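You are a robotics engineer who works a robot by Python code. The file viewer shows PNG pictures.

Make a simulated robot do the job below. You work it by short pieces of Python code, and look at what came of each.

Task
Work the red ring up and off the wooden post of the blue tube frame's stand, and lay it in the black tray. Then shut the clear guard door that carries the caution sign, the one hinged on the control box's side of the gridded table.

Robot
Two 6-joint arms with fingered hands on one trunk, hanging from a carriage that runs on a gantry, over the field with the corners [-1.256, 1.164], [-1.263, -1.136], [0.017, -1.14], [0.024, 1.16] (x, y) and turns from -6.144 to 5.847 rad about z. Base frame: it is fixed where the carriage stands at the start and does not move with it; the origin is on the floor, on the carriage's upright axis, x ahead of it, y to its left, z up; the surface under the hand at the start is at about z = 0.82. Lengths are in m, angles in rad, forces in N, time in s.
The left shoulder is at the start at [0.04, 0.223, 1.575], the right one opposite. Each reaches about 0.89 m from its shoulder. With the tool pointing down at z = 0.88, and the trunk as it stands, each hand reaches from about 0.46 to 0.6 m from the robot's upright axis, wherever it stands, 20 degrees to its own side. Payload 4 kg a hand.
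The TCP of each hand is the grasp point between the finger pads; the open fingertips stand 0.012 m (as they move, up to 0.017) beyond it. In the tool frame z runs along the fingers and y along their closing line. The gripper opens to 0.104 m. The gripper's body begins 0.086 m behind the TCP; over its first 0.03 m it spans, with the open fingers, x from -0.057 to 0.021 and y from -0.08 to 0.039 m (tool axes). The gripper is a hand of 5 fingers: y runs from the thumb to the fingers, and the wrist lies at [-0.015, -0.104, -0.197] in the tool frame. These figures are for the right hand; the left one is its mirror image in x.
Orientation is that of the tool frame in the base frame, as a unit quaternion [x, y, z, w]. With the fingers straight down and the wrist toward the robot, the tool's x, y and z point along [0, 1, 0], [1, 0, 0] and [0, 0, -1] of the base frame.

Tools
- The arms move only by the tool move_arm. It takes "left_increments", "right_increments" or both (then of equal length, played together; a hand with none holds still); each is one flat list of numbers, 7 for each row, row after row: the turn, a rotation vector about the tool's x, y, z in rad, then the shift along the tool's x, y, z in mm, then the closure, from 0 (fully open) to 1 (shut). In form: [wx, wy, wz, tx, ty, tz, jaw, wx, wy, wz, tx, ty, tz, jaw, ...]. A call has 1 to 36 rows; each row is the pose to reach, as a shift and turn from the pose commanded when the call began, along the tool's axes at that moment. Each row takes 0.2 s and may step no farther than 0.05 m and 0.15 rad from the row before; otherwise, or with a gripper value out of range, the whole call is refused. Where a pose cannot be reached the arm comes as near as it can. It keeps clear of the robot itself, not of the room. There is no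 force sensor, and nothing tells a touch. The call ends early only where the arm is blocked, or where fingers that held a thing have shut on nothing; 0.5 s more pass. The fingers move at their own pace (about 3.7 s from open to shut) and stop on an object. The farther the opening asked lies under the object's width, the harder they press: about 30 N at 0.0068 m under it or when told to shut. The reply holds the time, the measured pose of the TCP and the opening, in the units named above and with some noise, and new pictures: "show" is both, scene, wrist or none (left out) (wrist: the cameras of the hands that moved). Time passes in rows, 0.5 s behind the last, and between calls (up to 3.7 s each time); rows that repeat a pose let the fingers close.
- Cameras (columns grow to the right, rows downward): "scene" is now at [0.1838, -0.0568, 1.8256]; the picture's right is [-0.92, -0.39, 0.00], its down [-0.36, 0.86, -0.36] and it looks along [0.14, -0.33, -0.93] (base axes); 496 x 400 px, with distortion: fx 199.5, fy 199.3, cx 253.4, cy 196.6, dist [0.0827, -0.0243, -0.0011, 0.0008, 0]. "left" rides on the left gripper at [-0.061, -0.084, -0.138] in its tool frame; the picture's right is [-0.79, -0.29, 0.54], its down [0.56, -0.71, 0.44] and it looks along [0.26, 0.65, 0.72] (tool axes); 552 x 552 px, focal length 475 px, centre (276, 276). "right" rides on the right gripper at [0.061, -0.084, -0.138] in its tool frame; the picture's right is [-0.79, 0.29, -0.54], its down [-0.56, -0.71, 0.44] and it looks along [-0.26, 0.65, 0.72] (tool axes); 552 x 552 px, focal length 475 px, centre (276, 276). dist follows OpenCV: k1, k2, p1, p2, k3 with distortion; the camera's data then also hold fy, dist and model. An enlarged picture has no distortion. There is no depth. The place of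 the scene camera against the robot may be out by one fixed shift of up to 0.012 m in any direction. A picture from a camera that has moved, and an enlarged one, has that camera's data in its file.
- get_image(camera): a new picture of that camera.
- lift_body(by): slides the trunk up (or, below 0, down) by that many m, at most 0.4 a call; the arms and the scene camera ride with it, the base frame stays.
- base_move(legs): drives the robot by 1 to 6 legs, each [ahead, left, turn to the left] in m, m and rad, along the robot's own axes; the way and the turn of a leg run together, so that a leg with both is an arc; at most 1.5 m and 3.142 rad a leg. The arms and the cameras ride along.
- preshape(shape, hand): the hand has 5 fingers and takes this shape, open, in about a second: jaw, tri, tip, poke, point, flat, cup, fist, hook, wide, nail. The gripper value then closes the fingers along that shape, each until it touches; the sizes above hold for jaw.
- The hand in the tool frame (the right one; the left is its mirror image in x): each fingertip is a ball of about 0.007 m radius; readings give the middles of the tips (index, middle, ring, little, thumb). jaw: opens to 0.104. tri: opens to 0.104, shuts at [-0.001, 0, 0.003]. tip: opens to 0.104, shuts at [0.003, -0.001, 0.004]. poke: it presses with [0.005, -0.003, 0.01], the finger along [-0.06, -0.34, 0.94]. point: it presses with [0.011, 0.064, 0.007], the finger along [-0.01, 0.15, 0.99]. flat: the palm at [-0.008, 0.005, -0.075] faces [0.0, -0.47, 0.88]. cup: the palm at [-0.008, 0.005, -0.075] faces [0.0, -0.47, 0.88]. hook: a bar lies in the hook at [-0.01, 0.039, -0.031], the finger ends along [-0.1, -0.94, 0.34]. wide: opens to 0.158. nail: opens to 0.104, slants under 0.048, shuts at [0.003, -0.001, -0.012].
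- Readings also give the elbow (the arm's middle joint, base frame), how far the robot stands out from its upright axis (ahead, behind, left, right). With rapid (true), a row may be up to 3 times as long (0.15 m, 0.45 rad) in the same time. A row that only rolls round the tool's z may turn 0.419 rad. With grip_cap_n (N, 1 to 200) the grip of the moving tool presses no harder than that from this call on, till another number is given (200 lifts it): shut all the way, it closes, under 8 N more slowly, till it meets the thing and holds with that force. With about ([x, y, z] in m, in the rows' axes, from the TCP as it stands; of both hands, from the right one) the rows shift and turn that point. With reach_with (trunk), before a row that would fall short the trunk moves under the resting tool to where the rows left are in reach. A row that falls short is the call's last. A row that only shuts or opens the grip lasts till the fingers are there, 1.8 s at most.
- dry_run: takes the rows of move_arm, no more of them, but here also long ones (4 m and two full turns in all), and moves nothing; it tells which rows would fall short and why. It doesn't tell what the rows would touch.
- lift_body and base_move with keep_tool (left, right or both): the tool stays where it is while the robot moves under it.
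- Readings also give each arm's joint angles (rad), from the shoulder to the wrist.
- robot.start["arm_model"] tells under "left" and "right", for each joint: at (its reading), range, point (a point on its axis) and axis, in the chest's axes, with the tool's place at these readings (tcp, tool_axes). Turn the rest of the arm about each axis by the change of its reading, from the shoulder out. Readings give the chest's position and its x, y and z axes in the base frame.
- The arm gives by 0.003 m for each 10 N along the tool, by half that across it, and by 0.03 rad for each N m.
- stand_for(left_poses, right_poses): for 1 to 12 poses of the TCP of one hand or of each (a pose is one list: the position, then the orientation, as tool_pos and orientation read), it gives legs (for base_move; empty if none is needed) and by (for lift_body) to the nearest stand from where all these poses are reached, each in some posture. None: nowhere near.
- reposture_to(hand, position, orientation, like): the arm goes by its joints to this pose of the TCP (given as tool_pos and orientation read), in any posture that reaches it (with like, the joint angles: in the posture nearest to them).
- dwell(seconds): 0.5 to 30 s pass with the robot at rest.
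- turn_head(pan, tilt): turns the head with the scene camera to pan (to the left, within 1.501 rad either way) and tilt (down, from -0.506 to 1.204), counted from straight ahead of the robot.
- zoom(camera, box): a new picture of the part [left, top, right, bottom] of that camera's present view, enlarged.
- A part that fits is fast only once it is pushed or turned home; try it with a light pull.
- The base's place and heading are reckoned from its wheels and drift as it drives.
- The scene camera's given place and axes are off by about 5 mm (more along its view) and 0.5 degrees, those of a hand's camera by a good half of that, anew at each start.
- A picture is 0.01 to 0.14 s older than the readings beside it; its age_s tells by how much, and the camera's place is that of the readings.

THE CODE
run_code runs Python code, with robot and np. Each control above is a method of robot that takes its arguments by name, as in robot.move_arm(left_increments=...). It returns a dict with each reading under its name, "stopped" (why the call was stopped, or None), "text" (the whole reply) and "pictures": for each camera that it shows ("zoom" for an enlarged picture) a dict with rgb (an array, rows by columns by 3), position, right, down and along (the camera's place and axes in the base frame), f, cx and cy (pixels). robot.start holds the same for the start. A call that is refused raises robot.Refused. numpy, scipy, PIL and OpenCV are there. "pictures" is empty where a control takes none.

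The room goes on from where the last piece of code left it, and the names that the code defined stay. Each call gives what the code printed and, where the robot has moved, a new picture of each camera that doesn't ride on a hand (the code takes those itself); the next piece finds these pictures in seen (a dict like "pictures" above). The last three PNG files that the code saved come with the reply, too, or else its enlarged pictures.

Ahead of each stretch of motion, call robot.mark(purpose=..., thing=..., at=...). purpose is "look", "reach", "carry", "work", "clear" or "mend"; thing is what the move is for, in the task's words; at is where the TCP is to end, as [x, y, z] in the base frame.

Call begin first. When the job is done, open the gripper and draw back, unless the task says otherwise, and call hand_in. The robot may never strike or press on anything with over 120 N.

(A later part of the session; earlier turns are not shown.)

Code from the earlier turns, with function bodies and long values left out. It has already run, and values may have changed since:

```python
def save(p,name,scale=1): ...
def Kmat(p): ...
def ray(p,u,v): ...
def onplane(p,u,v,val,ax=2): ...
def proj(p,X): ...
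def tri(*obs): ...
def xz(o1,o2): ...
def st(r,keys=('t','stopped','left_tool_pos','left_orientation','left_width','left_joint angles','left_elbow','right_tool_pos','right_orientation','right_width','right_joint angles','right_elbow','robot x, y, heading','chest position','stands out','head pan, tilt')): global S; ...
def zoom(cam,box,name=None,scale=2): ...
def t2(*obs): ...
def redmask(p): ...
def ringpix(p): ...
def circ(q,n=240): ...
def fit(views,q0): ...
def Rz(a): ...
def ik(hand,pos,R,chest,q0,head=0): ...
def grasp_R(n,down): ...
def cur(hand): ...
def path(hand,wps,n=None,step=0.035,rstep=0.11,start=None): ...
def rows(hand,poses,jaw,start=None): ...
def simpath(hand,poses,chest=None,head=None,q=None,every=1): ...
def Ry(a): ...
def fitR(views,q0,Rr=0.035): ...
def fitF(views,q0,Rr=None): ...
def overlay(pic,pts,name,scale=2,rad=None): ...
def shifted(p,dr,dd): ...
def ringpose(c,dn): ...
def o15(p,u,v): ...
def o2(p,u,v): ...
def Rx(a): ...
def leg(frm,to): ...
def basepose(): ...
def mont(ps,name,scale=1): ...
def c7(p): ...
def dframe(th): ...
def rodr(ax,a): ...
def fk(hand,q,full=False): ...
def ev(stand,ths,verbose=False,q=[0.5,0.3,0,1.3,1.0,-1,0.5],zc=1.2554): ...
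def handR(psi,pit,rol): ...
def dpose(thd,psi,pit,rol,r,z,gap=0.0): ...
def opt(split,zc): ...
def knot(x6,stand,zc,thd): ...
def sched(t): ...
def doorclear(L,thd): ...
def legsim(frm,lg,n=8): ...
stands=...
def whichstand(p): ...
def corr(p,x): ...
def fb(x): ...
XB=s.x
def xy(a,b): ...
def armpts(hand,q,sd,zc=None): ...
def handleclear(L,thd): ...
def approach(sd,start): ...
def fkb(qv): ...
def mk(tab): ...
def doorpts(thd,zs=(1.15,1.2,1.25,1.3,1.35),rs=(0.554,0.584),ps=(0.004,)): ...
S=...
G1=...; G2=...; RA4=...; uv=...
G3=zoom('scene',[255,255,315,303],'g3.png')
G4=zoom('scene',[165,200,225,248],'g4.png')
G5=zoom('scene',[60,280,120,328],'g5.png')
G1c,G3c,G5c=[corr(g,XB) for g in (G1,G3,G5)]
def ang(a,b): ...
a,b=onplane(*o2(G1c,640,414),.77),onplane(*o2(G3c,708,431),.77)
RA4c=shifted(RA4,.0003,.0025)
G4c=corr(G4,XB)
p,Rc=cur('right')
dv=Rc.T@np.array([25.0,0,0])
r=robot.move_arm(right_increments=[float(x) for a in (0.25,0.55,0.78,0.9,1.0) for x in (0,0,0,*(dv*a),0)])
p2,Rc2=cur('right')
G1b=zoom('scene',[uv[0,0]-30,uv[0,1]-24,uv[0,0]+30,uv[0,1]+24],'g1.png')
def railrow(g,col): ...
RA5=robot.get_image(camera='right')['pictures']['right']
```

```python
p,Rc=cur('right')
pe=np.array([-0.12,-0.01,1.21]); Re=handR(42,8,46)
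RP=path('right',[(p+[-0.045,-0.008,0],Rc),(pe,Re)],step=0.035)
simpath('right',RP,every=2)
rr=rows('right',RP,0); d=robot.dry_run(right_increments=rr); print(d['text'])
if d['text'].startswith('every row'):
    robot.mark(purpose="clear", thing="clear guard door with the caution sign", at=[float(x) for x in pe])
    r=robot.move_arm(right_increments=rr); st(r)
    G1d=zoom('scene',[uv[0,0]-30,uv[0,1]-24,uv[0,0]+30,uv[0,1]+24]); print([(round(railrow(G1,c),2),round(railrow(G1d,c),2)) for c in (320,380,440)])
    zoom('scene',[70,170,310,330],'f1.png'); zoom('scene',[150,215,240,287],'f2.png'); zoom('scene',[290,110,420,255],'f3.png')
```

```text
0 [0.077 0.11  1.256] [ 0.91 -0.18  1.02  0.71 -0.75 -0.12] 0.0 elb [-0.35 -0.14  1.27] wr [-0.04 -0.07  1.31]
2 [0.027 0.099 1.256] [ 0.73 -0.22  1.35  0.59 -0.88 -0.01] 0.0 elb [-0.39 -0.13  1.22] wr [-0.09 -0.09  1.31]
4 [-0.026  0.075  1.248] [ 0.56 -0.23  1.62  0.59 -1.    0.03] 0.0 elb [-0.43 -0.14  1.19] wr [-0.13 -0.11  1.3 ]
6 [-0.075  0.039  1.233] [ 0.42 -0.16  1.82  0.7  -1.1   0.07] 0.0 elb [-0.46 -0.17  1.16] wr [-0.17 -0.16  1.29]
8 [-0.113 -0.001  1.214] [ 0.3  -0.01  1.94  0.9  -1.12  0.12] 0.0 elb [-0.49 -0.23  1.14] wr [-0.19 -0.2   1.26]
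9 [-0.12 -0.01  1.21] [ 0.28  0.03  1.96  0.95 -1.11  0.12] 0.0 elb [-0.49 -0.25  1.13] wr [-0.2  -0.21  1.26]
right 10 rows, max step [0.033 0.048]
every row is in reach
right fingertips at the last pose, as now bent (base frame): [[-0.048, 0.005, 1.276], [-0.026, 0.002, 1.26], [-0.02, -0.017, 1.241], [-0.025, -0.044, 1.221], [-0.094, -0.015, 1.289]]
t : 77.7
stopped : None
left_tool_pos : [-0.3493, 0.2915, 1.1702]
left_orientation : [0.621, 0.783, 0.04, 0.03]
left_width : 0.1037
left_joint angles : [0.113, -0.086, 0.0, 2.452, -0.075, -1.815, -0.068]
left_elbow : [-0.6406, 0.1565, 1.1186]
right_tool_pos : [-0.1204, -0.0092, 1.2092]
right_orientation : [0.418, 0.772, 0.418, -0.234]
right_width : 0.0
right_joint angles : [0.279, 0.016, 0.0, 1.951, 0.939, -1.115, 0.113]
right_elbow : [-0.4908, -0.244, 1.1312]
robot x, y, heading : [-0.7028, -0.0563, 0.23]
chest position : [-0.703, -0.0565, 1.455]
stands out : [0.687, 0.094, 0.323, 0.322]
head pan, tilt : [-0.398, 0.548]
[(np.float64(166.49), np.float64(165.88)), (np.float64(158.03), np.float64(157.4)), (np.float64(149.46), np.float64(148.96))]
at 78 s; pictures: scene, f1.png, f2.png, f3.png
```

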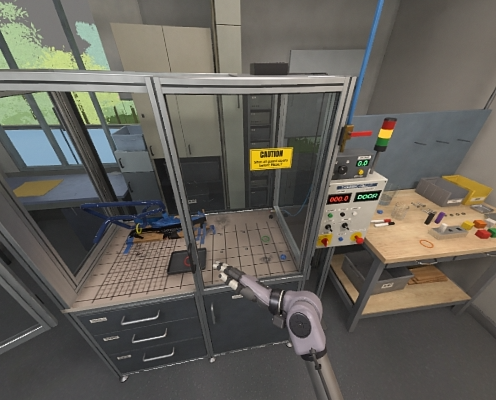

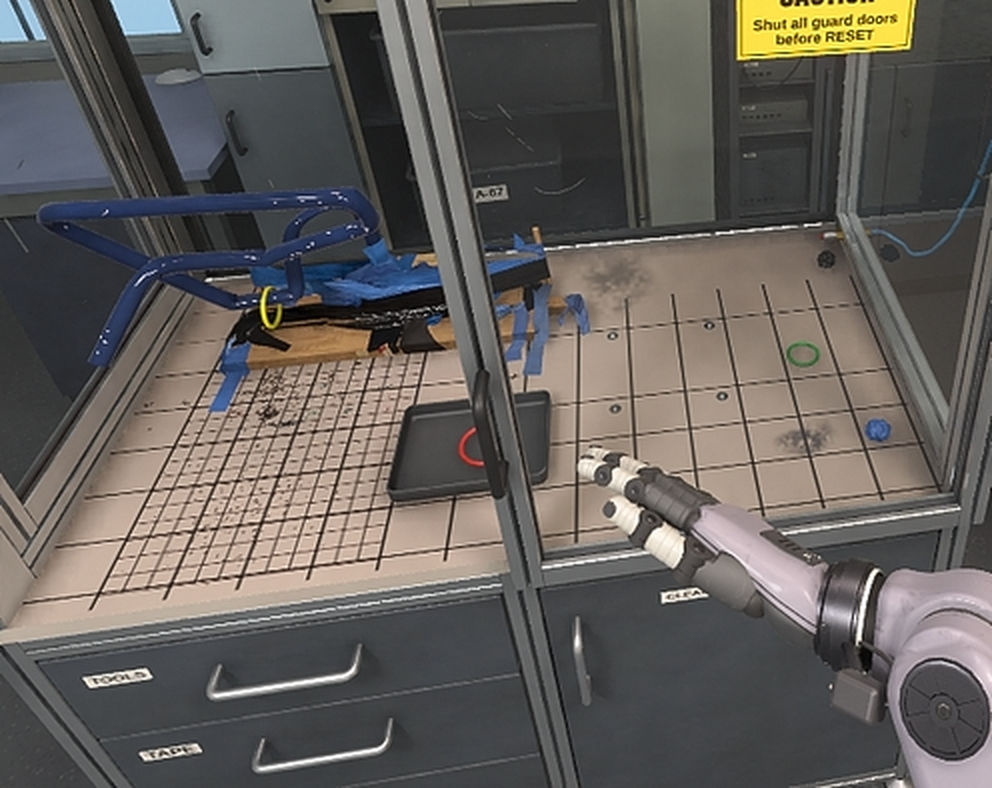

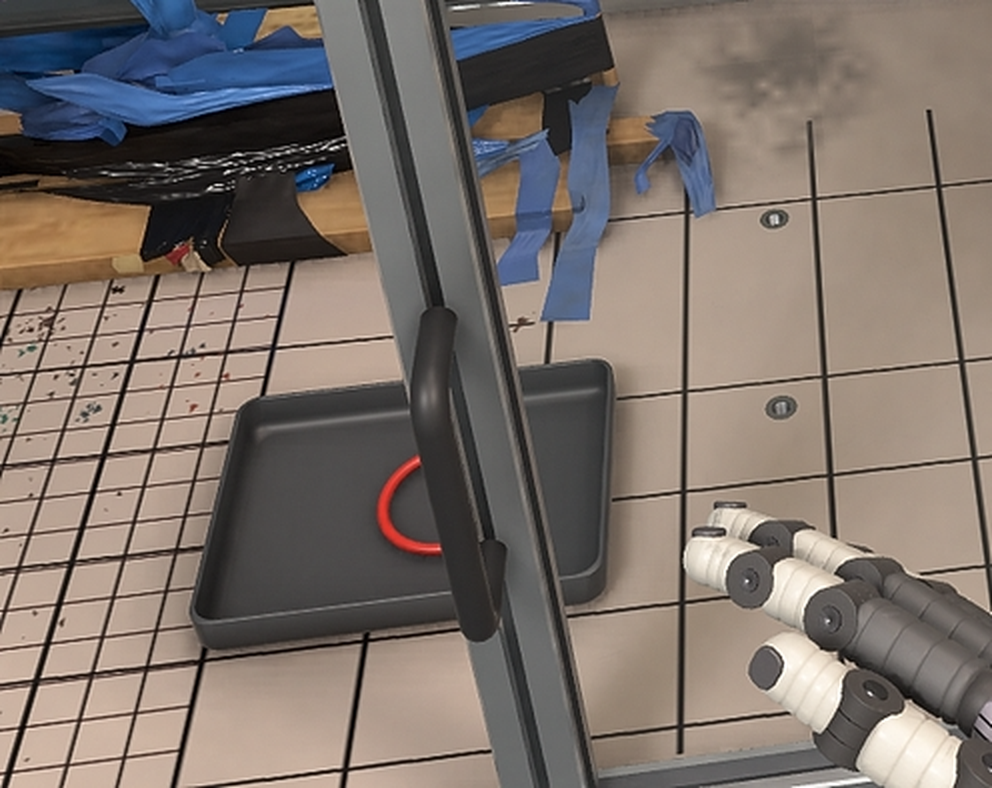

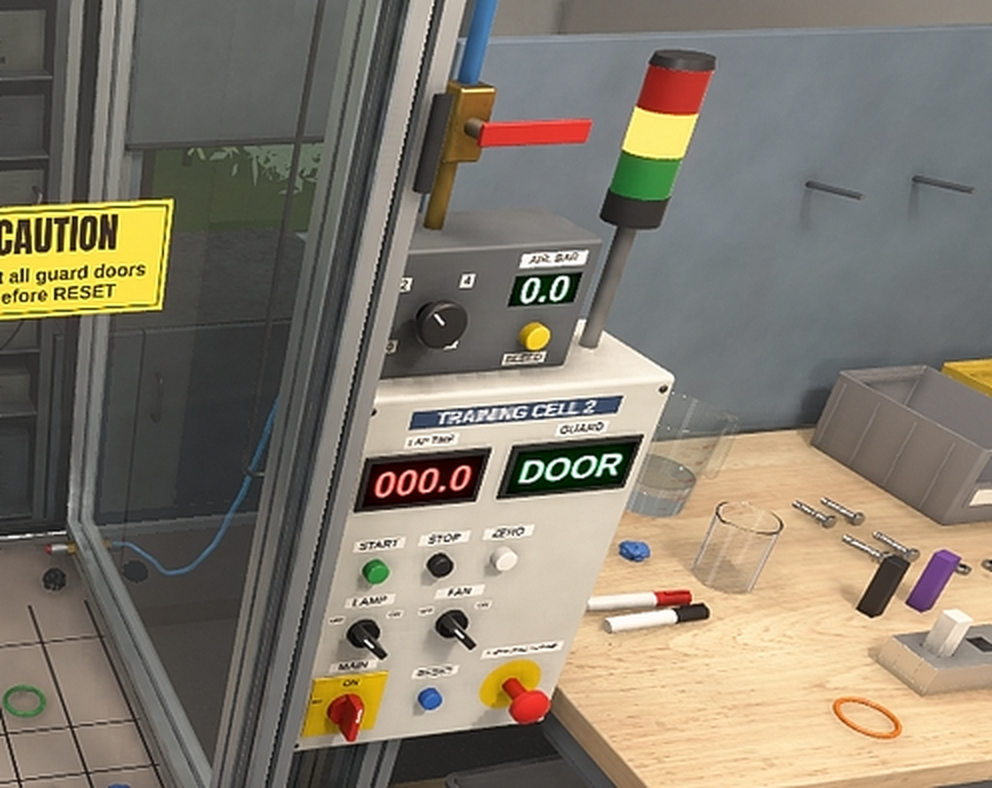

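Request:
hand_in()

```text
Handed in.
```

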